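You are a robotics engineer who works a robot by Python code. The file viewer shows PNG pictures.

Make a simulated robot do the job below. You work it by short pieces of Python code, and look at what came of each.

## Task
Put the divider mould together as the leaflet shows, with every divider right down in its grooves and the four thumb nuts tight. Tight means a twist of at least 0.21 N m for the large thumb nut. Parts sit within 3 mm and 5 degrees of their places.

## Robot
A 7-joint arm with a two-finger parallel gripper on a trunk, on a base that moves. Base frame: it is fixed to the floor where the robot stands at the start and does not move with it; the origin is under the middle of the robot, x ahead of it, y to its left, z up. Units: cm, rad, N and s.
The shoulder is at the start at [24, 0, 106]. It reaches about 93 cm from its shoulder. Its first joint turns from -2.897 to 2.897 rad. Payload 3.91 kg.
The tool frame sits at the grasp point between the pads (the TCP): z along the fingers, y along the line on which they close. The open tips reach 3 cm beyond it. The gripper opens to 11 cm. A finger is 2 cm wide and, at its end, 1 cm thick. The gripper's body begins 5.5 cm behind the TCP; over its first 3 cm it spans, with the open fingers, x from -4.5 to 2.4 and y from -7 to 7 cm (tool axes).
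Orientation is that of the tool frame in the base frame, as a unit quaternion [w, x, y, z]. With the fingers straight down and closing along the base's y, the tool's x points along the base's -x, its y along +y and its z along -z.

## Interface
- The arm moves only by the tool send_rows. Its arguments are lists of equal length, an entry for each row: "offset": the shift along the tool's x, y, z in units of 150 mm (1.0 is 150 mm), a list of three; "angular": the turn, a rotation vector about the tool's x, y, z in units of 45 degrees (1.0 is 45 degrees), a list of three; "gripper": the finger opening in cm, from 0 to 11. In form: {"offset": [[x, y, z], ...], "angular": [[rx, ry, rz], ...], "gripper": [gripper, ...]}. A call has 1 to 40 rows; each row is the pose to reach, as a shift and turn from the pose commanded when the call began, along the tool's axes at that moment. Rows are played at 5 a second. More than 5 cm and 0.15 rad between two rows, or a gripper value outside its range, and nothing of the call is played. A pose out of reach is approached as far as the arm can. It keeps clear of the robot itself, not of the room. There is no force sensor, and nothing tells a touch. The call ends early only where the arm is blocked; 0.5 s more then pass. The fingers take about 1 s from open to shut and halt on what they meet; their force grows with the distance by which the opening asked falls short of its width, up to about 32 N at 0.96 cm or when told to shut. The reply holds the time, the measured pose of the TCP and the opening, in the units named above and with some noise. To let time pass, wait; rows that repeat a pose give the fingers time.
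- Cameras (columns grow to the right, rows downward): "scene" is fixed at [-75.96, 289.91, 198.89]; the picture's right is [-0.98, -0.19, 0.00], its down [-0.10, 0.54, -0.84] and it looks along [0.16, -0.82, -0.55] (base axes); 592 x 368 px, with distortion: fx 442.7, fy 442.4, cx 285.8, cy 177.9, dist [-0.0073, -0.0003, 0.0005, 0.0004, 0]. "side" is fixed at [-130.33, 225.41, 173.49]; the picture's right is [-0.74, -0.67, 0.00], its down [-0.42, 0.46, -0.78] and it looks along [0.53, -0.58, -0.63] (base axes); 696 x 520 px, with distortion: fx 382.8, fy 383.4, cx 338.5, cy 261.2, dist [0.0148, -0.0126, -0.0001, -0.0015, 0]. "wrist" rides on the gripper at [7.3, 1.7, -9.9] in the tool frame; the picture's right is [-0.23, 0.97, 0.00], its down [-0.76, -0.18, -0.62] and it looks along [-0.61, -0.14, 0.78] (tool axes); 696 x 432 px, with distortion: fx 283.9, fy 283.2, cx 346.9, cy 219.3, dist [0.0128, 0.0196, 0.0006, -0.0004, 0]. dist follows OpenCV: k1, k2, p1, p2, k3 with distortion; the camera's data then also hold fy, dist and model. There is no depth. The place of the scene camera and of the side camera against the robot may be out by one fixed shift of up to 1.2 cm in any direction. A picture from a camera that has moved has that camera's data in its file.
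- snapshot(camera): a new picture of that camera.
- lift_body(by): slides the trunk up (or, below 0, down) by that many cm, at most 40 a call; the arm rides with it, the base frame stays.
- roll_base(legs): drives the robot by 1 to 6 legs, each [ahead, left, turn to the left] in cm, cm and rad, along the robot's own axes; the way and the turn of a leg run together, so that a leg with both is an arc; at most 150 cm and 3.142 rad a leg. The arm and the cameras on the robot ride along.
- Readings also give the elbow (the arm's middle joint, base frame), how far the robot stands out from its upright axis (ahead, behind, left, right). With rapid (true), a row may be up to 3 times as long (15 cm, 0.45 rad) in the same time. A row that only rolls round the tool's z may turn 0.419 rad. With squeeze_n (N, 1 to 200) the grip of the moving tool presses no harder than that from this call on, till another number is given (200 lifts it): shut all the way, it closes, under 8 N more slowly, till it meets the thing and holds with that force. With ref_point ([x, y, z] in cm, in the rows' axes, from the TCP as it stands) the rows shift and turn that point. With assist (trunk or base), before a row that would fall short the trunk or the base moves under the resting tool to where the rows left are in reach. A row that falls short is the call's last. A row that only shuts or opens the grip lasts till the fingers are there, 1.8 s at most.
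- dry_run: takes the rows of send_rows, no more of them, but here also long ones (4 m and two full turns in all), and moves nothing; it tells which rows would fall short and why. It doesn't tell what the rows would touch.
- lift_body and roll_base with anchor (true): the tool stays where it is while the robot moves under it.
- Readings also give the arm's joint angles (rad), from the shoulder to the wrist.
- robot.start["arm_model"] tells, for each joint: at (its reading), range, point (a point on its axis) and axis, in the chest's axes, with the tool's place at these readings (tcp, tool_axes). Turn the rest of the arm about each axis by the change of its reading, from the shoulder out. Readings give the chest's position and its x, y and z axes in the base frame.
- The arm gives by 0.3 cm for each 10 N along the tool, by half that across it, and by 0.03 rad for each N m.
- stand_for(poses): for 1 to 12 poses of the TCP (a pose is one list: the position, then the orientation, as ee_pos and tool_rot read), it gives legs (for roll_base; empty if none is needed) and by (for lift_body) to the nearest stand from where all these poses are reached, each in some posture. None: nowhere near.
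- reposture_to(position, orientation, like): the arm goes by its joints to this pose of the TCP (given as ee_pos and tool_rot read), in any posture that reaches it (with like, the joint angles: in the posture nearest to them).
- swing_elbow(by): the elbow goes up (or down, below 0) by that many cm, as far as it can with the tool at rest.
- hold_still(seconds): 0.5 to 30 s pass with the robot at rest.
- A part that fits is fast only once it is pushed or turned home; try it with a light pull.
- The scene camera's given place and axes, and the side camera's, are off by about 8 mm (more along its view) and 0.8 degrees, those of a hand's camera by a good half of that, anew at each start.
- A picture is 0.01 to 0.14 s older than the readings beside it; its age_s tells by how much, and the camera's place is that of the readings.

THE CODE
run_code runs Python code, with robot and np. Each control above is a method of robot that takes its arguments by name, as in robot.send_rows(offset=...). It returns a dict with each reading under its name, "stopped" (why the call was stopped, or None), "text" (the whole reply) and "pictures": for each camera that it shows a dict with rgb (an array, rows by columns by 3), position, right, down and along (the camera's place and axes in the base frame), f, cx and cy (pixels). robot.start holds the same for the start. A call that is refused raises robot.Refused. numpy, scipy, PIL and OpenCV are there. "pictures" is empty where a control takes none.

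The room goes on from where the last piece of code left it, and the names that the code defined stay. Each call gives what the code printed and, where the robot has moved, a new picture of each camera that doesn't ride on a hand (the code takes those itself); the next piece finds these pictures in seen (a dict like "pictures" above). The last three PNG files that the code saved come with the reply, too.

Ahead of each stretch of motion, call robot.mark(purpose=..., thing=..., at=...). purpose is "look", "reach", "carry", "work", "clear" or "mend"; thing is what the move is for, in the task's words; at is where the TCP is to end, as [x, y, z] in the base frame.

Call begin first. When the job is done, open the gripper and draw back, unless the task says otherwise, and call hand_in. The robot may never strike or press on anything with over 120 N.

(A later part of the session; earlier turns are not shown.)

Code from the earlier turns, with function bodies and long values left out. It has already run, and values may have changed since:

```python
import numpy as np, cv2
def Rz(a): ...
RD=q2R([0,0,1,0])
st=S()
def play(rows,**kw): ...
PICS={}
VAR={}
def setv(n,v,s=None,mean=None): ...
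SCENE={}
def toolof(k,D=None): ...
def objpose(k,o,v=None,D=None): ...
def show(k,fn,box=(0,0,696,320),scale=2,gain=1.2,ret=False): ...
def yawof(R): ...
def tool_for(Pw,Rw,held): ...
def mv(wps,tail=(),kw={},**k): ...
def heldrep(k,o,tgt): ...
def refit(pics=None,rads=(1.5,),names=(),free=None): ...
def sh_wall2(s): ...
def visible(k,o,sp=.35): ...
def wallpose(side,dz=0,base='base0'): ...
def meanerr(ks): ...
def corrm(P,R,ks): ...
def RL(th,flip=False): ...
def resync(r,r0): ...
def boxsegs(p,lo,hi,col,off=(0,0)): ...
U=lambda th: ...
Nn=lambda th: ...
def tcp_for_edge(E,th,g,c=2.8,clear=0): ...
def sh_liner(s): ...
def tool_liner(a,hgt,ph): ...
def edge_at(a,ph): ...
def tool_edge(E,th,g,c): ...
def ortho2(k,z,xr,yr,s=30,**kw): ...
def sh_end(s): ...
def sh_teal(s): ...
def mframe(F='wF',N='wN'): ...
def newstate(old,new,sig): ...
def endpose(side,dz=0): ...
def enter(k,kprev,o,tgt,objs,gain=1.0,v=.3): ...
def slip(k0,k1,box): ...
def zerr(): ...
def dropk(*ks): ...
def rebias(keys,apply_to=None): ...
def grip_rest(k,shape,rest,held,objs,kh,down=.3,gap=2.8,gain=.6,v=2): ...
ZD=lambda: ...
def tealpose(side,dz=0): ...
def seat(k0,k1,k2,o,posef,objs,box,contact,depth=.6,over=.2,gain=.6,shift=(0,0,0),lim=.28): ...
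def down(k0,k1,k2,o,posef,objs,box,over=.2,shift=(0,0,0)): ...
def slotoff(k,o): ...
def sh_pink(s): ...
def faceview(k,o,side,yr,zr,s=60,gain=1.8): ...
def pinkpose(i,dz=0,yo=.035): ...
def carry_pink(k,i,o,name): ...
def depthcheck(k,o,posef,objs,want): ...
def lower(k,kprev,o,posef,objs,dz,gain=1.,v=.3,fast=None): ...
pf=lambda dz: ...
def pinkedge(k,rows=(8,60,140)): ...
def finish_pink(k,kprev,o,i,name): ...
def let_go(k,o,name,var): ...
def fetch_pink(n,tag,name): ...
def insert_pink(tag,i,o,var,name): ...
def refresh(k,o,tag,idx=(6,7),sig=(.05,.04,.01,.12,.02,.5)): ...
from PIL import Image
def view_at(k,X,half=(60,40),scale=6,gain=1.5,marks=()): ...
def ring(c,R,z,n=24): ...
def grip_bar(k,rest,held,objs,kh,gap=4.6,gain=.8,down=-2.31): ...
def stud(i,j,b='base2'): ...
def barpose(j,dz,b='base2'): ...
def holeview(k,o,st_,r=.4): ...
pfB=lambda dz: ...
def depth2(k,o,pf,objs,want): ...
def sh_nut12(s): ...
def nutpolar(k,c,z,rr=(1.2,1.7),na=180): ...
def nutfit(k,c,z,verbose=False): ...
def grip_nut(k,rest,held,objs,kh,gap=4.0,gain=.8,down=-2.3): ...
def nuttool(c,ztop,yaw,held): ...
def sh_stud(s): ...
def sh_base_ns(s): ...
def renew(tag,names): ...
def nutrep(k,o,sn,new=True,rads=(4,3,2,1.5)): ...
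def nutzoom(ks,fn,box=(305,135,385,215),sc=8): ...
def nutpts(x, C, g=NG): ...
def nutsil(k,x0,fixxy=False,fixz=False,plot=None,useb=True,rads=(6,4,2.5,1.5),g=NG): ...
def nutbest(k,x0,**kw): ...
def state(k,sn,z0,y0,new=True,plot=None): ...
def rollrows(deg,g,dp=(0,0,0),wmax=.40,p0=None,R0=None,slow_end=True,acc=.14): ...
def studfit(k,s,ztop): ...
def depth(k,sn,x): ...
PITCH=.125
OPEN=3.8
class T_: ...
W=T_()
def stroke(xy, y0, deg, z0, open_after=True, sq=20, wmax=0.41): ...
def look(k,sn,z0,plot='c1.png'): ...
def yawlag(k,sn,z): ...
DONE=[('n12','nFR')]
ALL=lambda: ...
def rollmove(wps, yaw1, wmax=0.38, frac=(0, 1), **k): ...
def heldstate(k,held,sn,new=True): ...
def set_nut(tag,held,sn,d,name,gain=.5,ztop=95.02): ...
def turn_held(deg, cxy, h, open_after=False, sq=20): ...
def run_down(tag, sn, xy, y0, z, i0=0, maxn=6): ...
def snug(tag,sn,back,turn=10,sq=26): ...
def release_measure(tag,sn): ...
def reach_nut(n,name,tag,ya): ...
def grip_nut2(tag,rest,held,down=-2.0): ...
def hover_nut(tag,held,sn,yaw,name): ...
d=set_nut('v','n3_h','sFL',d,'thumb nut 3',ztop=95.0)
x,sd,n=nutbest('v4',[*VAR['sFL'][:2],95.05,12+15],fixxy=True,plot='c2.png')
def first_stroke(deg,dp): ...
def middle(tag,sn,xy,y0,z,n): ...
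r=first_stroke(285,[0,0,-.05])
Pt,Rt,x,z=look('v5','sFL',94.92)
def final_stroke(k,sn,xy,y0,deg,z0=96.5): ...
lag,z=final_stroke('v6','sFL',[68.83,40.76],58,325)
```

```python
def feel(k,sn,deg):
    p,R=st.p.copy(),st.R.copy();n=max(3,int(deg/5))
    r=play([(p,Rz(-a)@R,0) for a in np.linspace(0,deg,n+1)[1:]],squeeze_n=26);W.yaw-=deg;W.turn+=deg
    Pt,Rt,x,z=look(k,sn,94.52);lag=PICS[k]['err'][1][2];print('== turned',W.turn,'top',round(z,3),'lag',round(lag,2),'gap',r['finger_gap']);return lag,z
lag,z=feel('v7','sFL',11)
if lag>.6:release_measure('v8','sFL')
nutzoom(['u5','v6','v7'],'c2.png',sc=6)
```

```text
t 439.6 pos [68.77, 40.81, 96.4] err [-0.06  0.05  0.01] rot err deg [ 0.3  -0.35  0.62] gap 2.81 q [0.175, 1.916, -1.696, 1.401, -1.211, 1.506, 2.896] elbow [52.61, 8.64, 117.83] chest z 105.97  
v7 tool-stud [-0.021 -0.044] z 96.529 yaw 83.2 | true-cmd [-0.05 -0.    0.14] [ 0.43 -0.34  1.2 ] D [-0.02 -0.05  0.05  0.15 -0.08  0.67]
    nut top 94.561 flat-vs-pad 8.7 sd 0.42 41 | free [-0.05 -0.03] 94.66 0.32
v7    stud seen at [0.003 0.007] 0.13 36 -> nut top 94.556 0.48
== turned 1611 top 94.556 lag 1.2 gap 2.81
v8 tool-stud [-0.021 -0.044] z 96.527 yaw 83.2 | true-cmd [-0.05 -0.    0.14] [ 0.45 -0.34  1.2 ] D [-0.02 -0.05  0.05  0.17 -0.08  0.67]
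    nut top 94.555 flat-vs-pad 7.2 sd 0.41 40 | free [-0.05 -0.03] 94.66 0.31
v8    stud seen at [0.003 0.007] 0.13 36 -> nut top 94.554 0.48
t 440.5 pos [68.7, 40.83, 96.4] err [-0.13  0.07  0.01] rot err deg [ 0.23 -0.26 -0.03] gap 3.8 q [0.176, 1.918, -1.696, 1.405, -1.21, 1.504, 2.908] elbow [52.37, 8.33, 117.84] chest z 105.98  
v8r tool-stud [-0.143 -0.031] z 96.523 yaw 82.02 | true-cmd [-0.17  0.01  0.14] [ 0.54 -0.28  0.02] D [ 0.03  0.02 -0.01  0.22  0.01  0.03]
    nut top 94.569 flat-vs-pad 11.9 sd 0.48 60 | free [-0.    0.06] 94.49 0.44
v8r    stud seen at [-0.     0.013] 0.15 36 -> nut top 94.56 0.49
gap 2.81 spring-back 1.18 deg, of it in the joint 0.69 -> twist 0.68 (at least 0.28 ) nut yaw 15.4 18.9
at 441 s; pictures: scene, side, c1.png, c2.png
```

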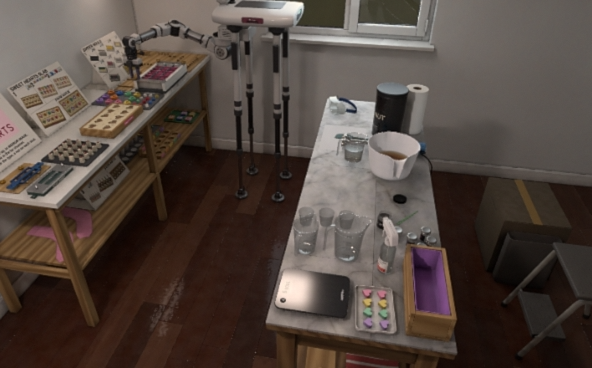

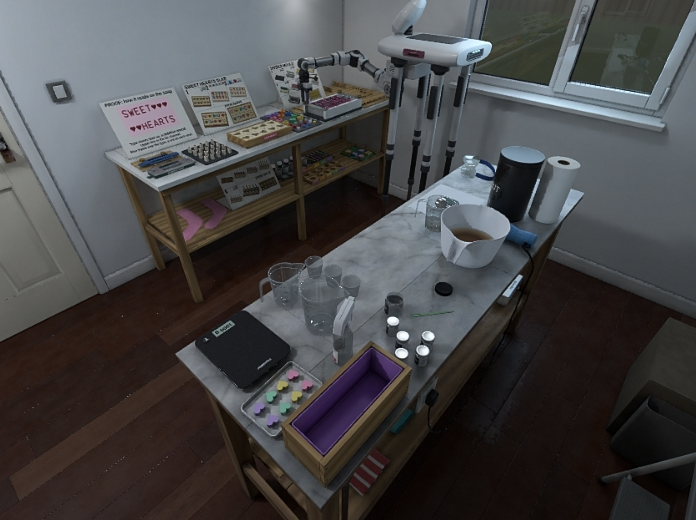

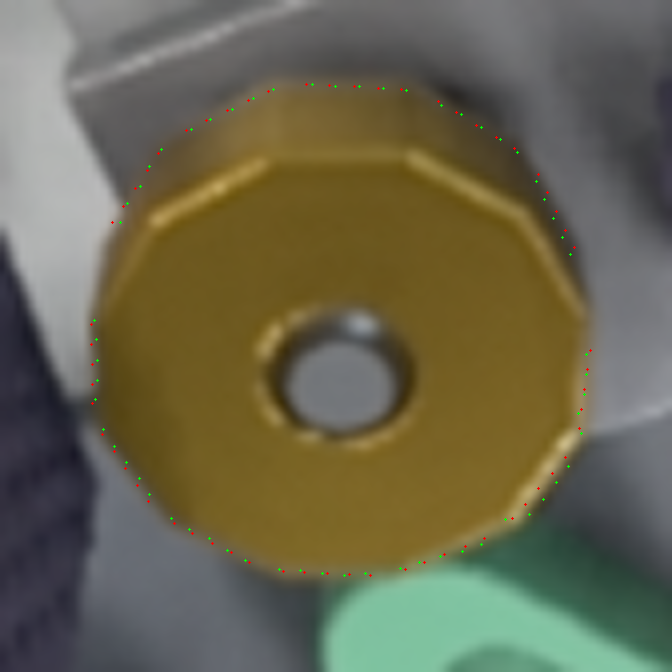

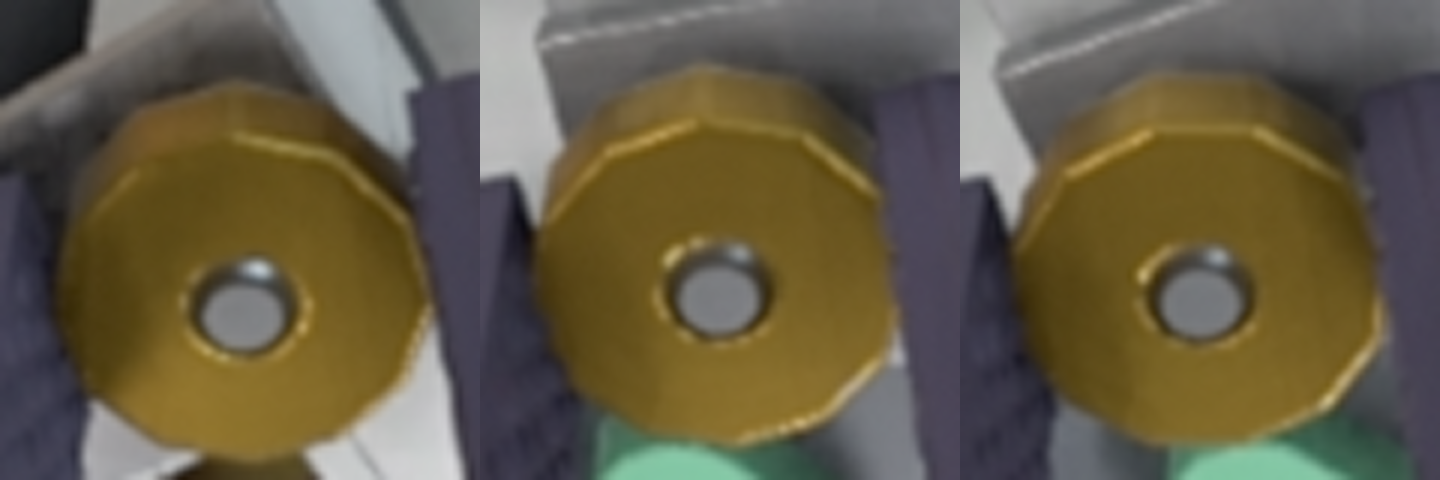

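```python
setv('nFL',[68.80,40.80,94.52,18,0,0],[.03,.03,.03,2,.01,.01]);DONE.append(('n12','nFL'))
print(W.yaw,yawof(st.R))
reach_nut('N2r','thumb nut 4','w',7.8-120)
print(nutbest('w1',[*VAR['N2r'][:2],87.0,-7],fixz=True,plot='c2.png'))
```

```text
-278 82.00000000000006
27 rows
t 446.4 pos [81.09, 12.8, 91.96] err [-0.13  0.08  0.16] rot err deg [ 0.35  0.1  -0.23] gap 4.1 q [0.583, 1.684, -1.557, 1.211, -1.464, 1.623, -0.546] elbow [50.11, -5.53, 110.17] chest z 105.98  
w1 true-cmd [-0.063  0.031  0.105] [ 0.33  0.42 -0.15] | D [ 0.05  0.06 -0.11  0.08  0.25  0.16] sd [0.01 0.01 0.01 0.08 0.04 0.04]
(array([81.19890324, 12.72373382, 87.        , -7.37537645]), np.float64(0.22620686089096514), np.int64(55))
at 446 s; pictures: scene, side, c1.png, c2.png
```

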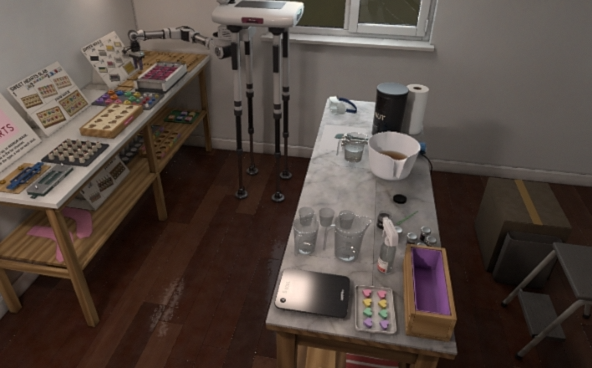

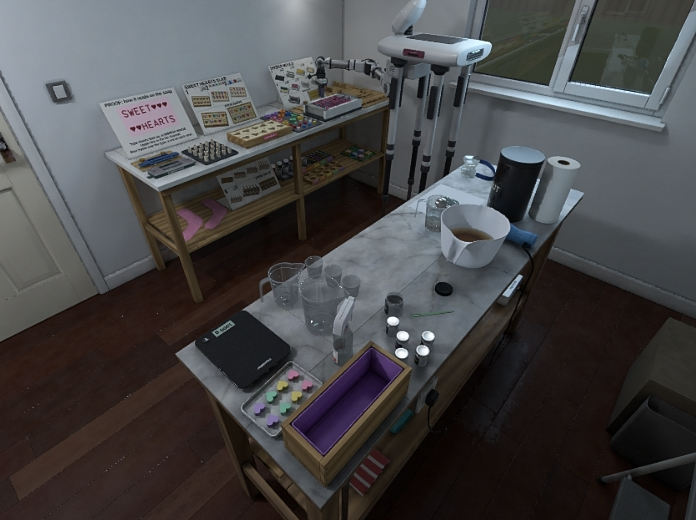

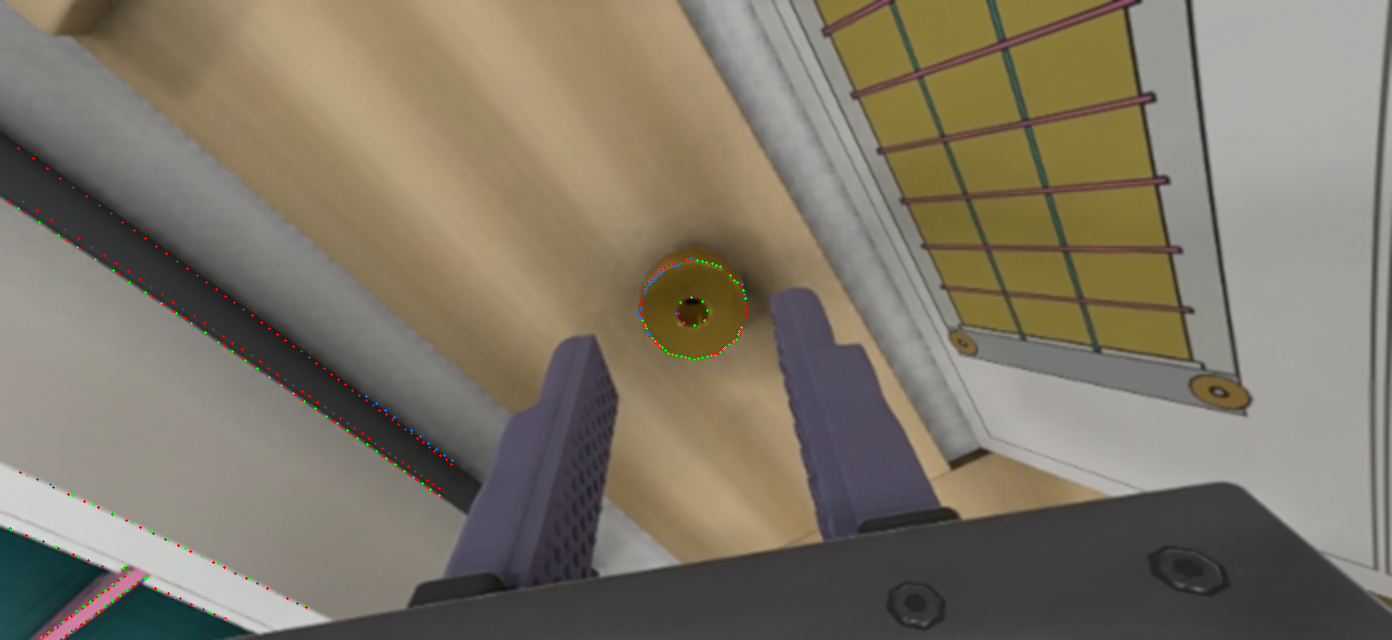

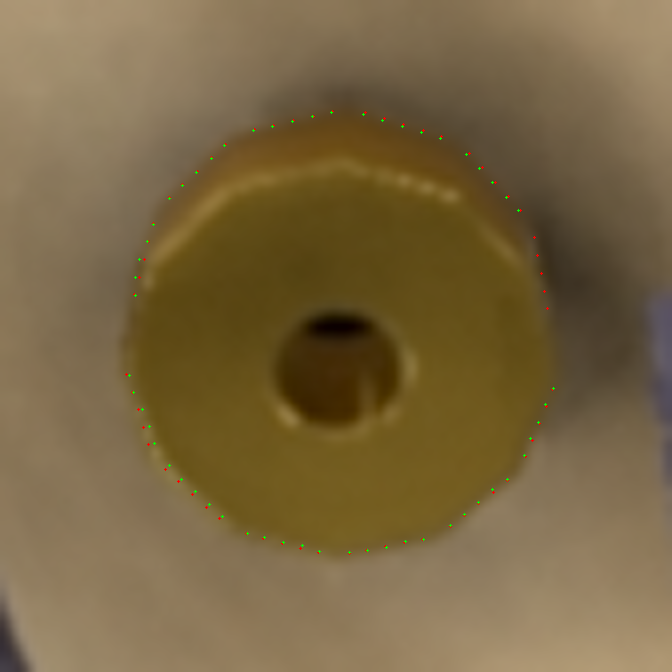

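```python
VAR['sNL'][:2]=[49.81,40.71]
grip_nut2('w','N2r','n4_h')
if 2.65<st.last['finger_gap']<3.0 and np.abs(VAR['n4_h'][:2]).max()<.3:
    hover_nut('w','n4_h','sNL',45,'thumb nut 4');show('w3','c1.png');print(st.last['text'].split('\n')[6])
    s=VAR['sNL'][:3];Image.fromarray(view_at('w3',s-[0,0,.5],(44,44),9,1.3,marks=ring(s,.39,93.0,24))).save('c2.png')
```

```text
t 448.5 pos [81.1, 12.68, 88.98] err [-0.14 -0.02  0.04] rot err deg [ 0.35  0.1  -0.27] gap 2.75 q [0.586, 1.648, -1.583, 1.222, -1.489, 1.585, -0.541] elbow [50.15, -5.97, 108.84] chest z 105.98  
w2 true-cmd [-0.068 -0.012  0.143] [ 0.3   0.06 -0.39] | D [ 0.03 -0.03 -0.01  0.04 -0.09  0.02] sd [0.03 0.02 0.02 0.1  0.1  0.11]
held [ 0.131 -0.007 -2.079 24.227  0.     0.   ] 0.26 41 gap 2.75
27 rows
t 454.4 pos [49.77, 40.68, 98.74] err [0.06 0.14 0.06] rot err deg [ 0.04 -0.11 -0.33] gap 2.7 q [0.26, 1.749, -1.328, 1.984, -1.311, 1.714, -2.155] elbow [53.04, 5.29, 113.3] chest z 105.82  
w3 nut-stud [0.064 0.061] nut top z 96.783 | true-cmd [0.062 0.137 0.183] [ 0.16 -0.03 -0.5 ] D [-0.01  0.19  0.06 -0.02  0.01 -0.  ]
joints allow a turn about the tool's z of: [5.236, -0.873]
at 454 s; pictures: scene, side, c3.png, c1.png, c2.png
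```

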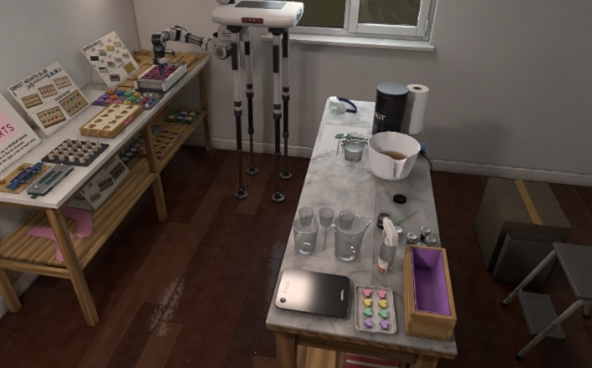

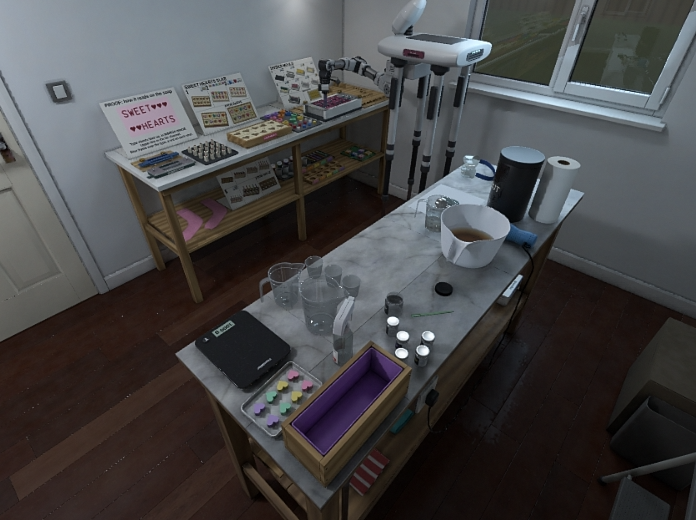

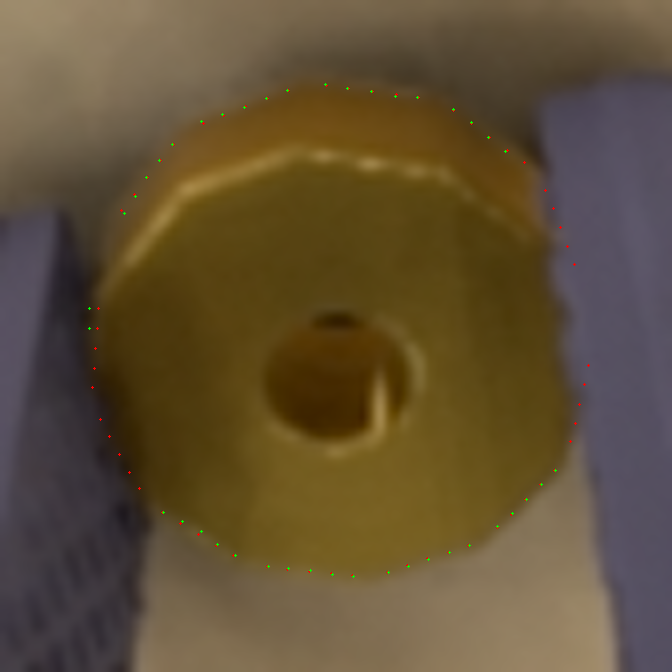

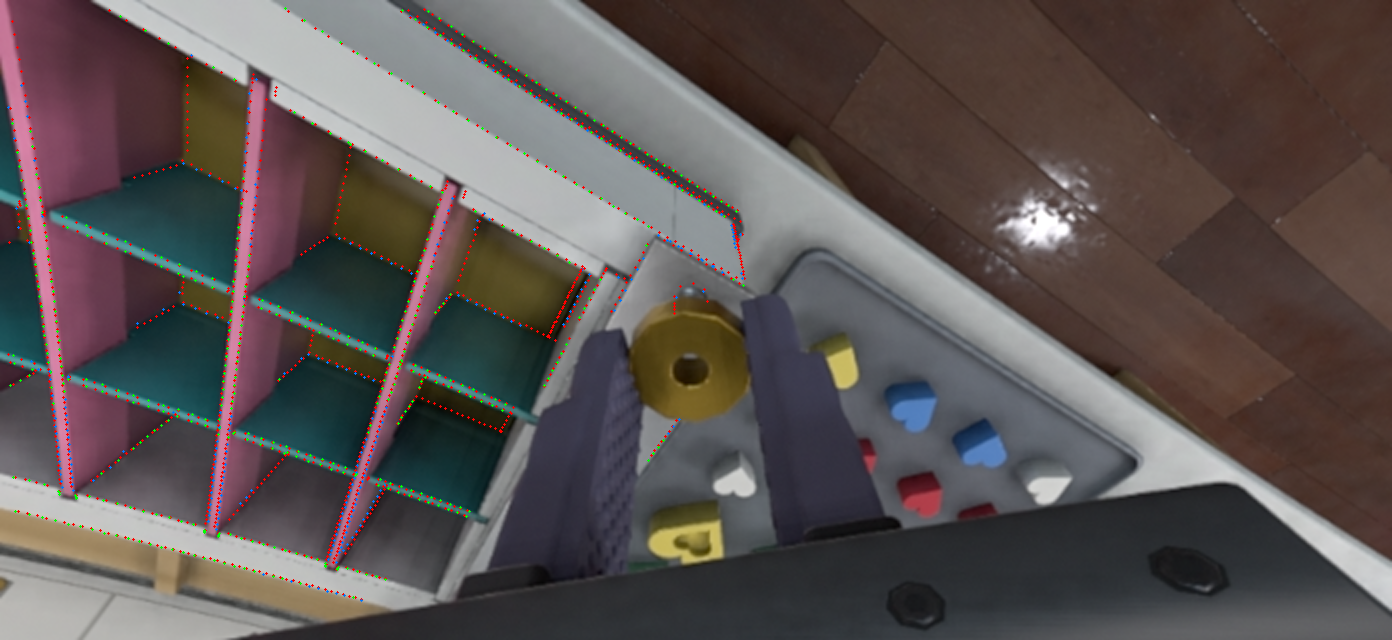

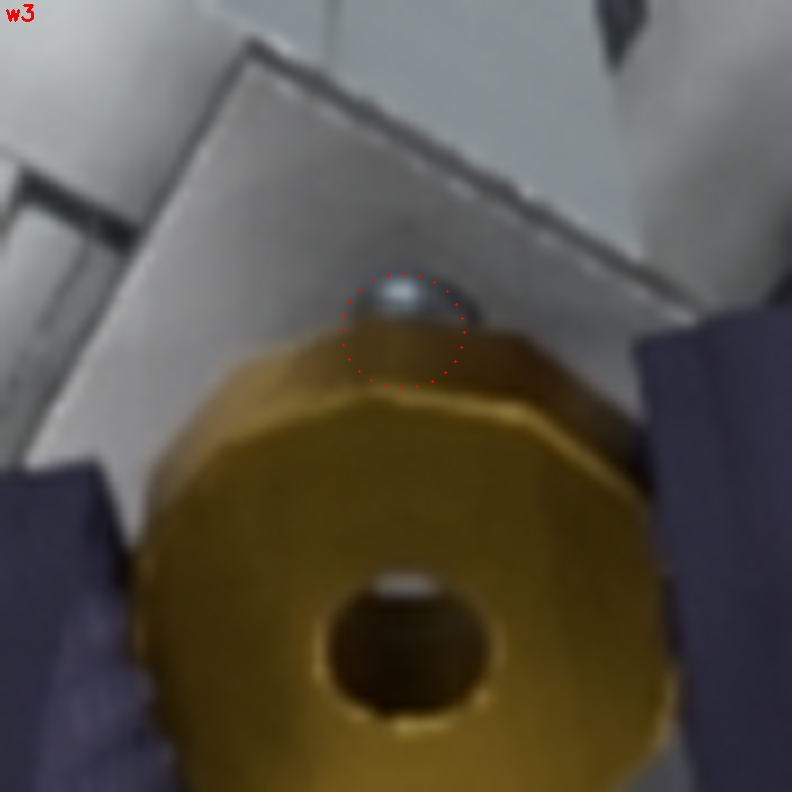

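```python
d=heldstate('w3','n4_h','sNL',new=False)
d=set_nut('w','n4_h','sNL',d,'thumb nut 4',ztop=95.0,gain=.4)
SCENE['w4']=ALL();x,sd,n=nutbest('w4',[*VAR['sNL'][:2],95.05,45+24],fixxy=True,plot='c2.png');print(x,sd,n);depth('w4','sNL',x);print(toolof('w4')[0],st.p)
```

```text
w3 nut-stud [0.068 0.074] nut top z 96.787 | true-cmd [0.066 0.149 0.187] [ 0.16 -0.02 -0.54] D [-0.01  0.2   0.06 -0.01  0.01 -0.04]
t 456.0 pos [49.44, 40.61, 97.81] err [-0.25  0.1   0.92] rot err deg [ 0.49 -0.29 -0.23] gap 2.75 q [0.267, 1.735, -1.346, 2.005, -1.33, 1.696, -2.147] elbow [53.14, 4.91, 112.65] chest z 105.92  
w4 nut-stud [-0.276 -0.034] nut top z 95.822 | true-cmd [-0.259  0.061  1.007] [ 0.43 -0.25 -0.49] D [ 0.11  0.    0.09 -0.02 -0.03 -0.06]
[49.81       40.71       95.63825948 71.11756978] 0.6053807120460298 43
w4 no stud
[49.42685559 40.57379731 97.89980594] [49.68551459 40.51297335 96.89240527]
at 456 s; pictures: scene, side, c1.png, c2.png
```

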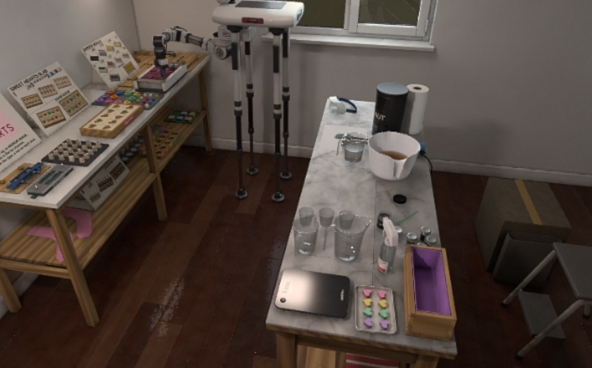

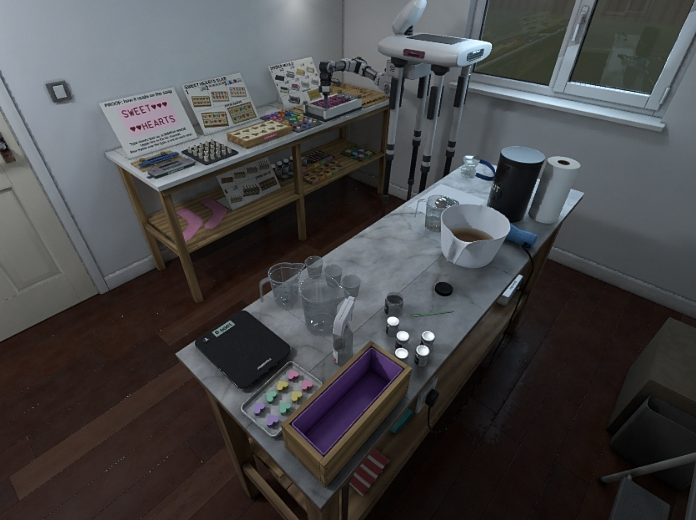

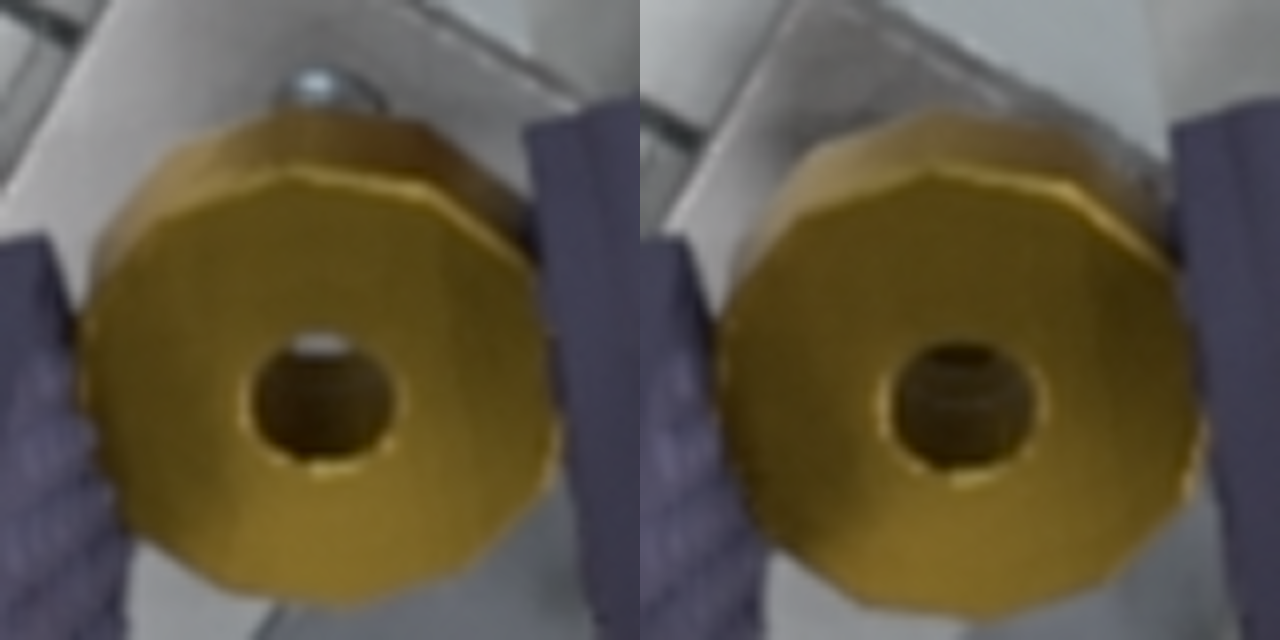

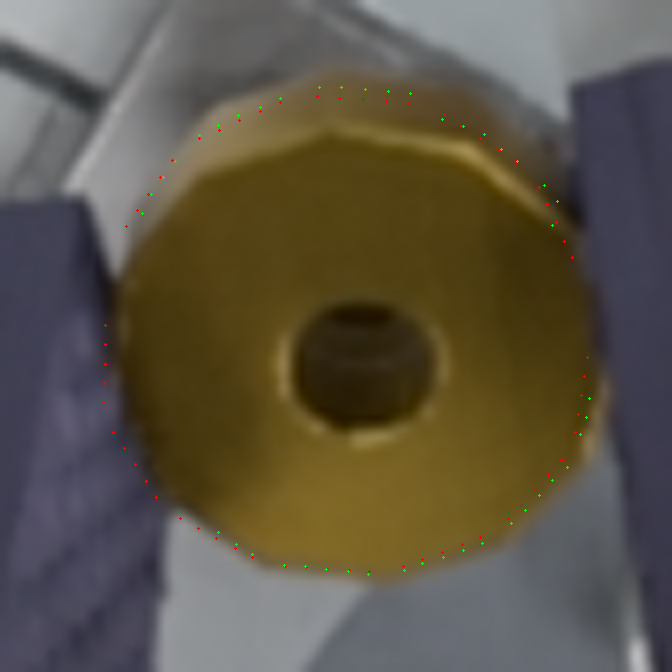

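```python
robot.mark(purpose='mend',thing='thumb nut 4',at=[49.7,40.6,97.0])
mv([(st.p+[0,0,1.1],st.R,0,.5),(st.p+[.06,.02,1.45],st.R,0,.3)],start=.4,blend=.1,end=.15)
d=heldstate('w5','n4_h','sNL');nutzoom(['w3','w5'],'c1.png')
SCENE['w5']=ALL();Pt,Rt=toolof('w5');x,sd,n=nutbest('w5',[*(VAR['sNL'][:2]+d[:2]),Pt[2]-2.07,45+24],fixz=True,plot='c2.png');print(x,sd,n,(Rt@RD.T).T@(x[:3]-Pt))
SCENE['w3']=ALL();Pt,Rt=toolof('w3');x,sd,n=nutbest('w3',[*(VAR['sNL'][:2]),Pt[2]-2.07,45+24],fixz=True);print(x,sd,n,(Rt@RD.T).T@(x[:3]-Pt))
```

```text
t 457.4 pos [49.73, 40.71, 98.35] err [-0.02  0.18  0.01] rot err deg [ 0.3  -0.12  0.03] gap 2.75 q [0.262, 1.744, -1.333, 1.99, -1.316, 1.71, -2.161] elbow [53.24, 5.33, 112.91] chest z 105.9  
w5 nut-stud [-0.026  0.037] nut top z 96.48 | true-cmd [-0.06   0.121  0.217] [ 0.15 -0.04 -0.12] D [ 0.11  0.08  0.13 -0.02  0.01 -0.12]
[49.88685969 40.81321792 96.48893132 68.69725978] 0.5101387602273598 39 [ 0.25040296 -0.03255357 -2.07054376]
[49.89345916 40.7839675  96.79590088 67.13914396] 0.15270649711606024 38 [ 0.14202551 -0.01790271 -2.07029908]
at 457 s; pictures: scene, side, c1.png, c2.png
```

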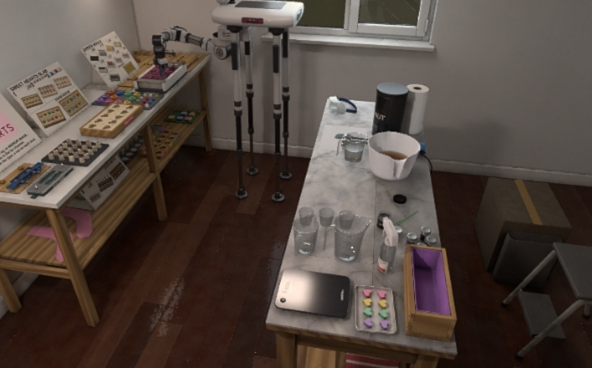

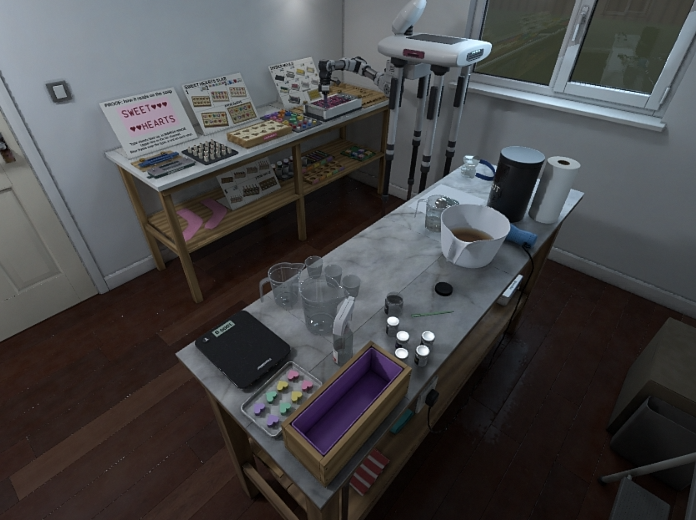

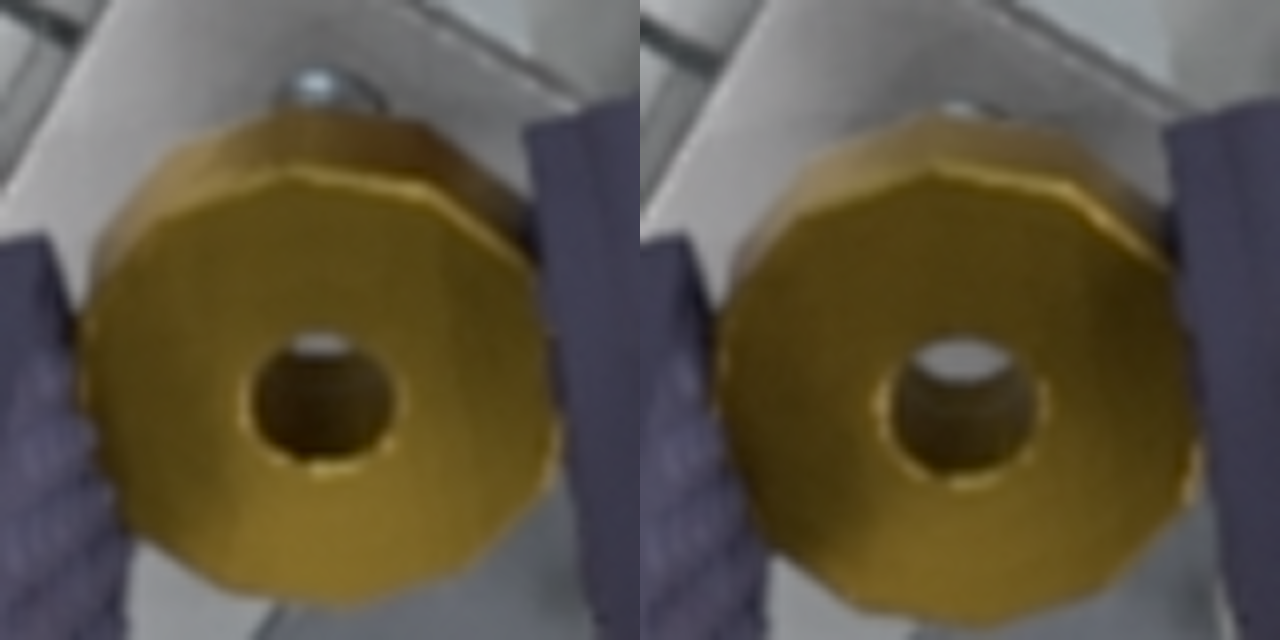

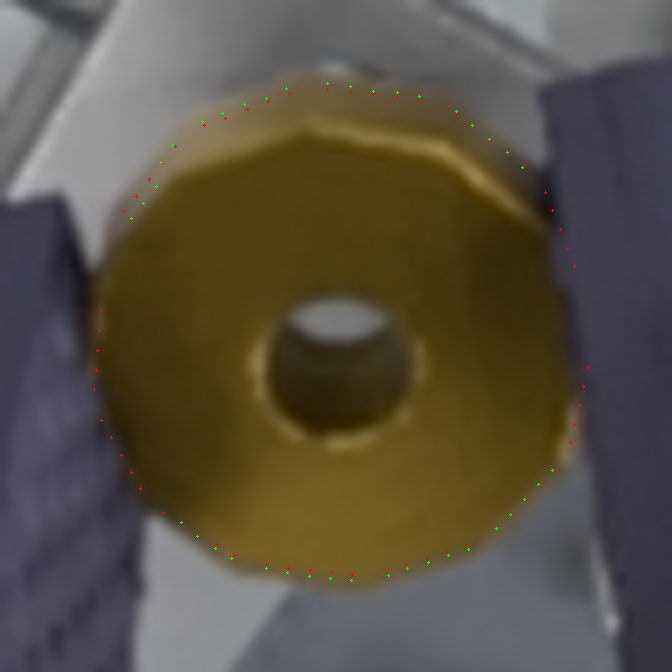

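```python
setv('n4_h',[.15,-.02,-2.02,0,0,-6],[.03,.02,.05,1,.3,.3])
s=VAR['sNL'][:3];P,R=tool_for([s[0],s[1],96.4],Rz(45),'n4_h');P=P-np.array([-.03,.11,.17])
print(P,st.p)
mv([(P,R,0)],v=.6,w=.04,start=.15,end=.1)
d=heldstate('w6','n4_h','sNL')
def hubcheck(k,sn):
    Pn,Rn=objpose(k,('n12','n4_h','tool'));s=VAR[sn][:3];print('hub bottom - stud',(Pn-1.5*Rn[:,2]-s).round(3),'tilt',np.degrees(Rn[:2,2]).round(2))
    u=[Pn+Rn@np.array([.42*np.cos(a),.42*np.sin(a),z]) for a in np.arange(24)*np.pi/12 for z in(-.05,-1.5)]
    return view_at(k,Pn-[0,0,.8],(44,44),8,1.6,marks=u+ring(s,.39,93.0,24))
Image.fromarray(hubcheck('w6','sNL')).save('c1.png')
```

```text
[49.86967671 40.65796099 98.2546135 ] [49.74551459 40.53297335 98.34240527]
t 458.6 pos [49.75, 40.67, 98.21] err [-0.12  0.01 -0.04] rot err deg [ 0.16 -0.35  0.08] gap 2.75 q [0.234, 1.81, -1.401, 1.916, -1.208, 1.705, -2.206] elbow [53.02, 6.28, 115.04] chest z 105.94  
w6 nut-stud [-0.058 -0.003] nut top z 96.345 | true-cmd [-0.096  0.105  0.115] [ 0.06 -0.23 -0.06] D [ 0.04  0.02 -0.06 -0.16  0.08 -0.12]
hub bottom - stud [-0.052 -0.001  0.286] tilt [-0.23 -0.06]
at 459 s; pictures: scene, side, c1.png
```

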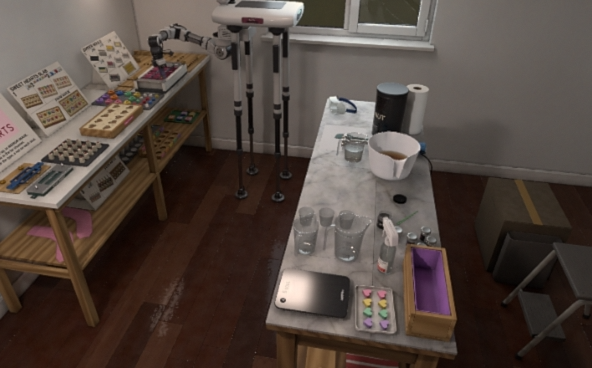

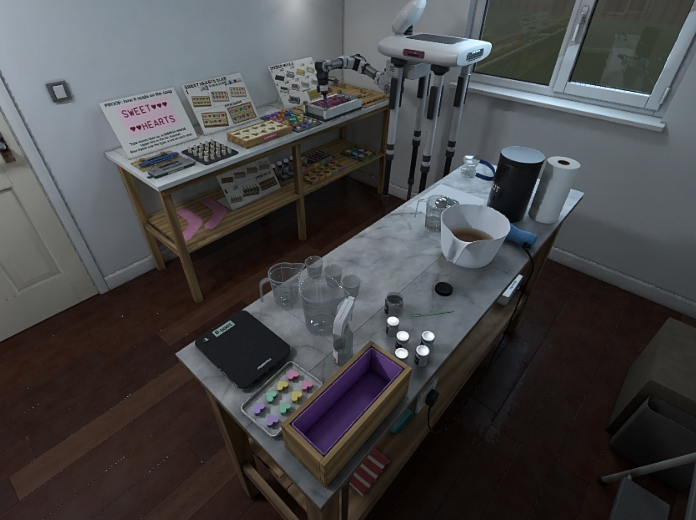

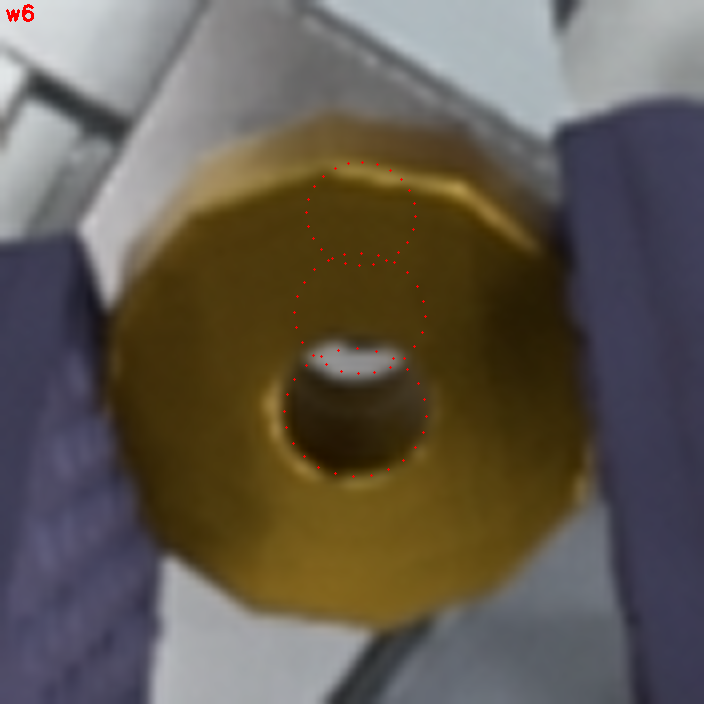

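```python
mv([(st.p+[.04,0,-.62],st.R,0,.2)],start=.2,end=.15)
d=heldstate('w7','n4_h','sNL');ims=[hubcheck('w7','sNL')]
if PICS['w7']['err'][0][2]<.24:
    robot.mark(purpose='carry',thing='thumb nut 4',at=[49.8,40.7,97.0])
    mv([(st.p+[-.4*d[0],-.4*d[1],95.0-(94.559+d[2])],st.R,0,.25)],start=.2,end=.15)
    d=heldstate('w8','n4_h','sNL');ims.append(hubcheck('w8','sNL'))
Image.fromarray(np.hstack(ims)).save('c1.png')
```

```text
t 459.6 pos [49.78, 40.69, 97.6] err [-0.13  0.03 -0.03] rot err deg [ 0.22 -0.2   0.12] gap 2.75 q [0.236, 1.803, -1.41, 1.923, -1.218, 1.696, -2.204] elbow [53.0, 6.12, 114.6] chest z 105.95  
w7 nut-stud [-0.064 -0.046] nut top z 95.864 | true-cmd [-0.146  0.051  0.255] [ 0.36 -0.35 -0.07] D [-0.04 -0.01  0.18  0.04  0.07 -0.08]
hub bottom - stud [-0.055 -0.037 -0.195] tilt [-0.35 -0.36]
at 460 s; pictures: scene, side, c1.png
```

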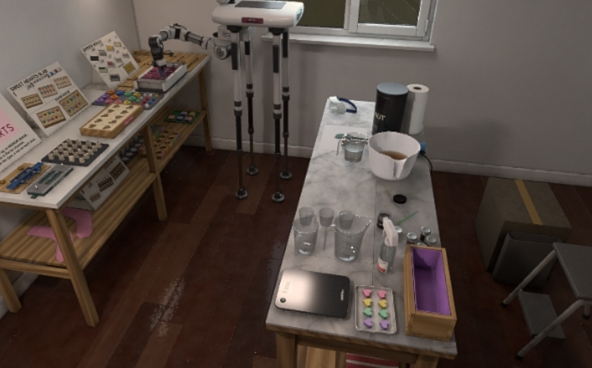

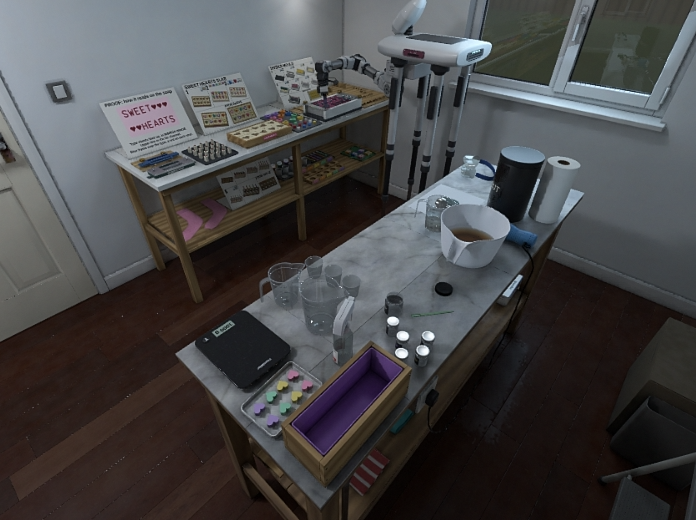

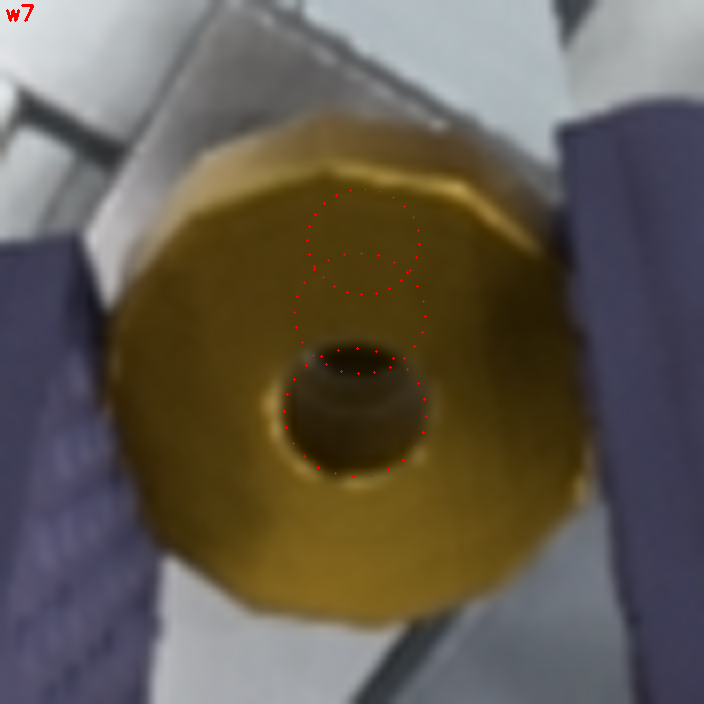

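```python
def about_nut(dyaw,dp,n):
    Pn=st.p+(st.R@RD.T)@VAR['n4_h'][:3];out=[]
    for t in np.linspace(0,1,n+1)[1:]:
        Q=Rz(dyaw*t);out.append((Pn+np.array(dp)*t+Q@(st.p-Pn),Q@st.R,0))
    return out
play(about_nut(16,[.11,.02,-.12],4));W.yaw+=16
d=heldstate('w8','n4_h','sNL');Image.fromarray(hubcheck('w8','sNL')).save('c1.png')
```

```text
t 460.8 pos [49.94, 40.92, 97.45] err [-0.06  0.24 -0.06] rot err deg [ 0.26  0.14 -0.03] gap 2.75 q [0.218, 1.775, -1.401, 1.918, -1.255, 1.733, -2.466] elbow [53.38, 6.68, 113.91] chest z 105.94  
w8 nut-stud [0.077 0.051] nut top z 95.516 | true-cmd [-0.1    0.128  0.026] [ 0.36  0.07 -0.58] D [-0.04 -0.07  0.13  0.17  0.11 -0.44]
hub bottom - stud [ 0.075  0.06  -0.543] tilt [ 0.07 -0.36]
at 461 s; pictures: scene, side, c1.png
```

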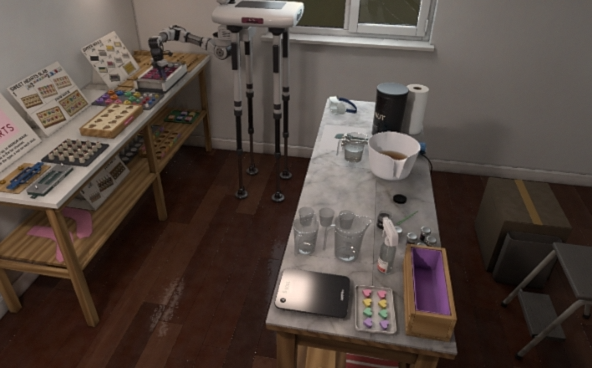

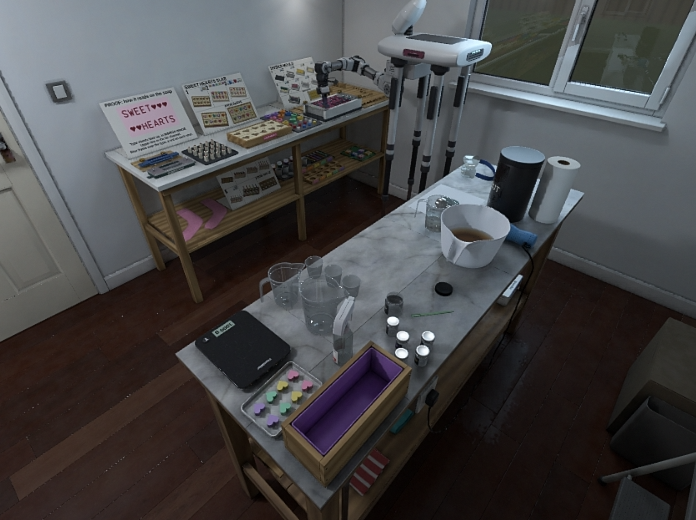

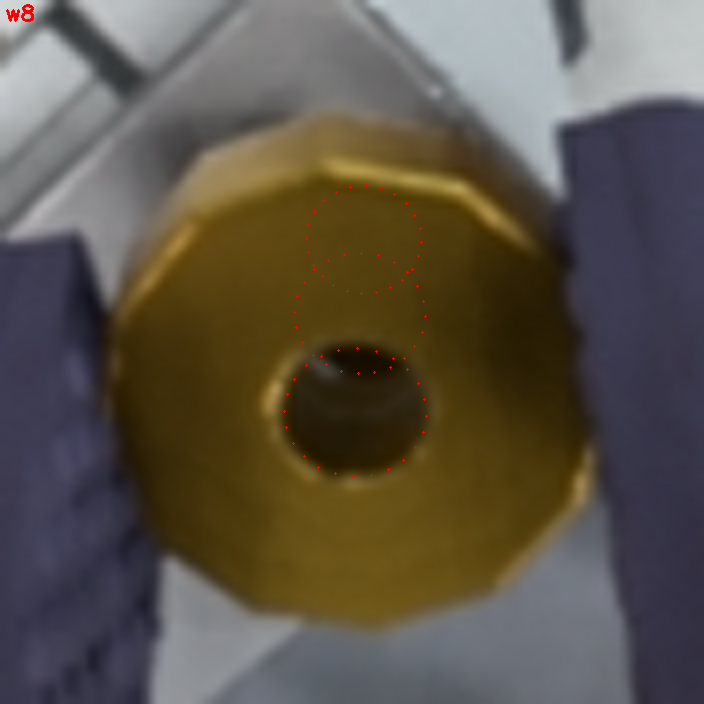

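```python
s=VAR['sNL'][:3];ims=[]
for k in('w6','w7','w8'):
    Pn,Rn=objpose(k,('n12','n4_h','tool'));ims.append(view_at(k,Pn,(16,16),14,4.0,marks=ring(s+[.04,.02,0],.3,94.6,24)))
Image.fromarray(np.hstack(ims)).save('c1.png');show('w8','c2.png')
```

```text
at 461 s; pictures: c1.png, c2.png
```

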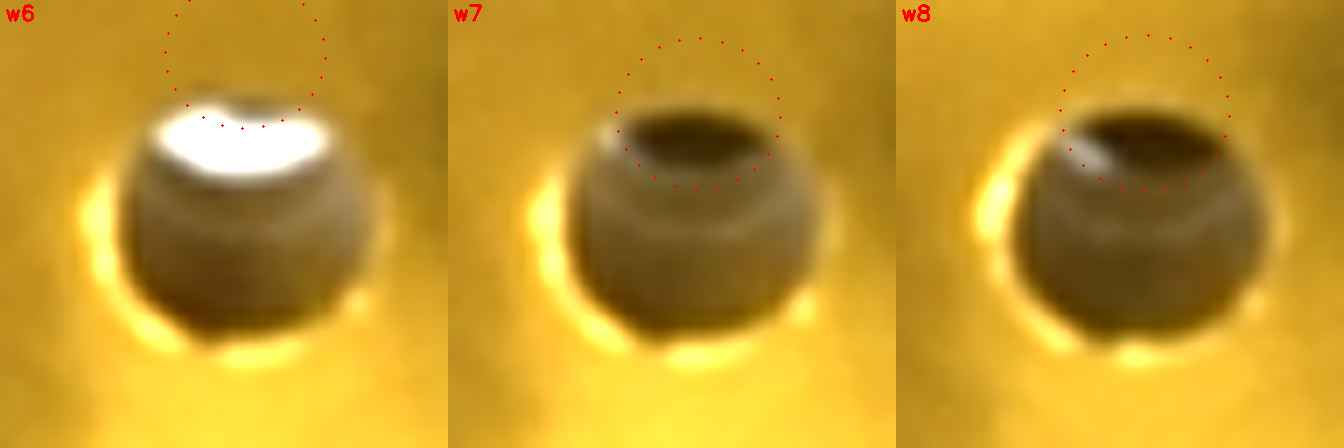

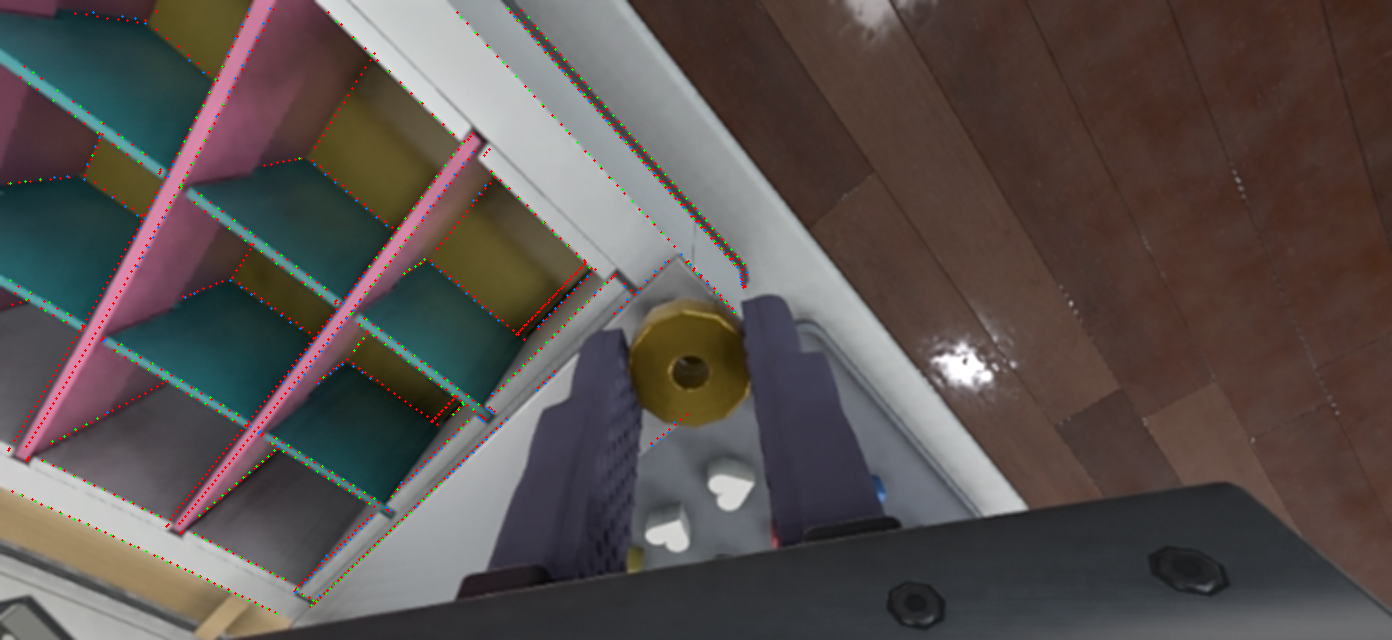

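```python
robot.mark(purpose='carry',thing='thumb nut 4',at=[49.8,40.7,97.0])
mv([(st.p+[-.02,-.02,-.55],st.R,0,.2)],start=.2,end=.15)
d=heldstate('w9','n4_h','sNL');Image.fromarray(hubcheck('w9','sNL')).save('c1.png')
```

```text
t 461.8 pos [49.87, 40.87, 97.03] err [-0.11  0.21  0.07] rot err deg [ 0.26  0.13 -0.13] gap 2.75 q [0.218, 1.772, -1.408, 1.923, -1.262, 1.728, -2.466] elbow [53.25, 6.46, 113.76] chest z 105.95  
w9 nut-stud [0.083 0.065] nut top z 95.118 | true-cmd [-0.074  0.171  0.178] [ 0.1   0.09 -0.32] D [ 0.05  0.1   0.08 -0.13  0.09 -0.25]
hub bottom - stud [ 0.081  0.067 -0.941] tilt [ 0.09 -0.1 ]
at 462 s; pictures: scene, side, c1.png
```

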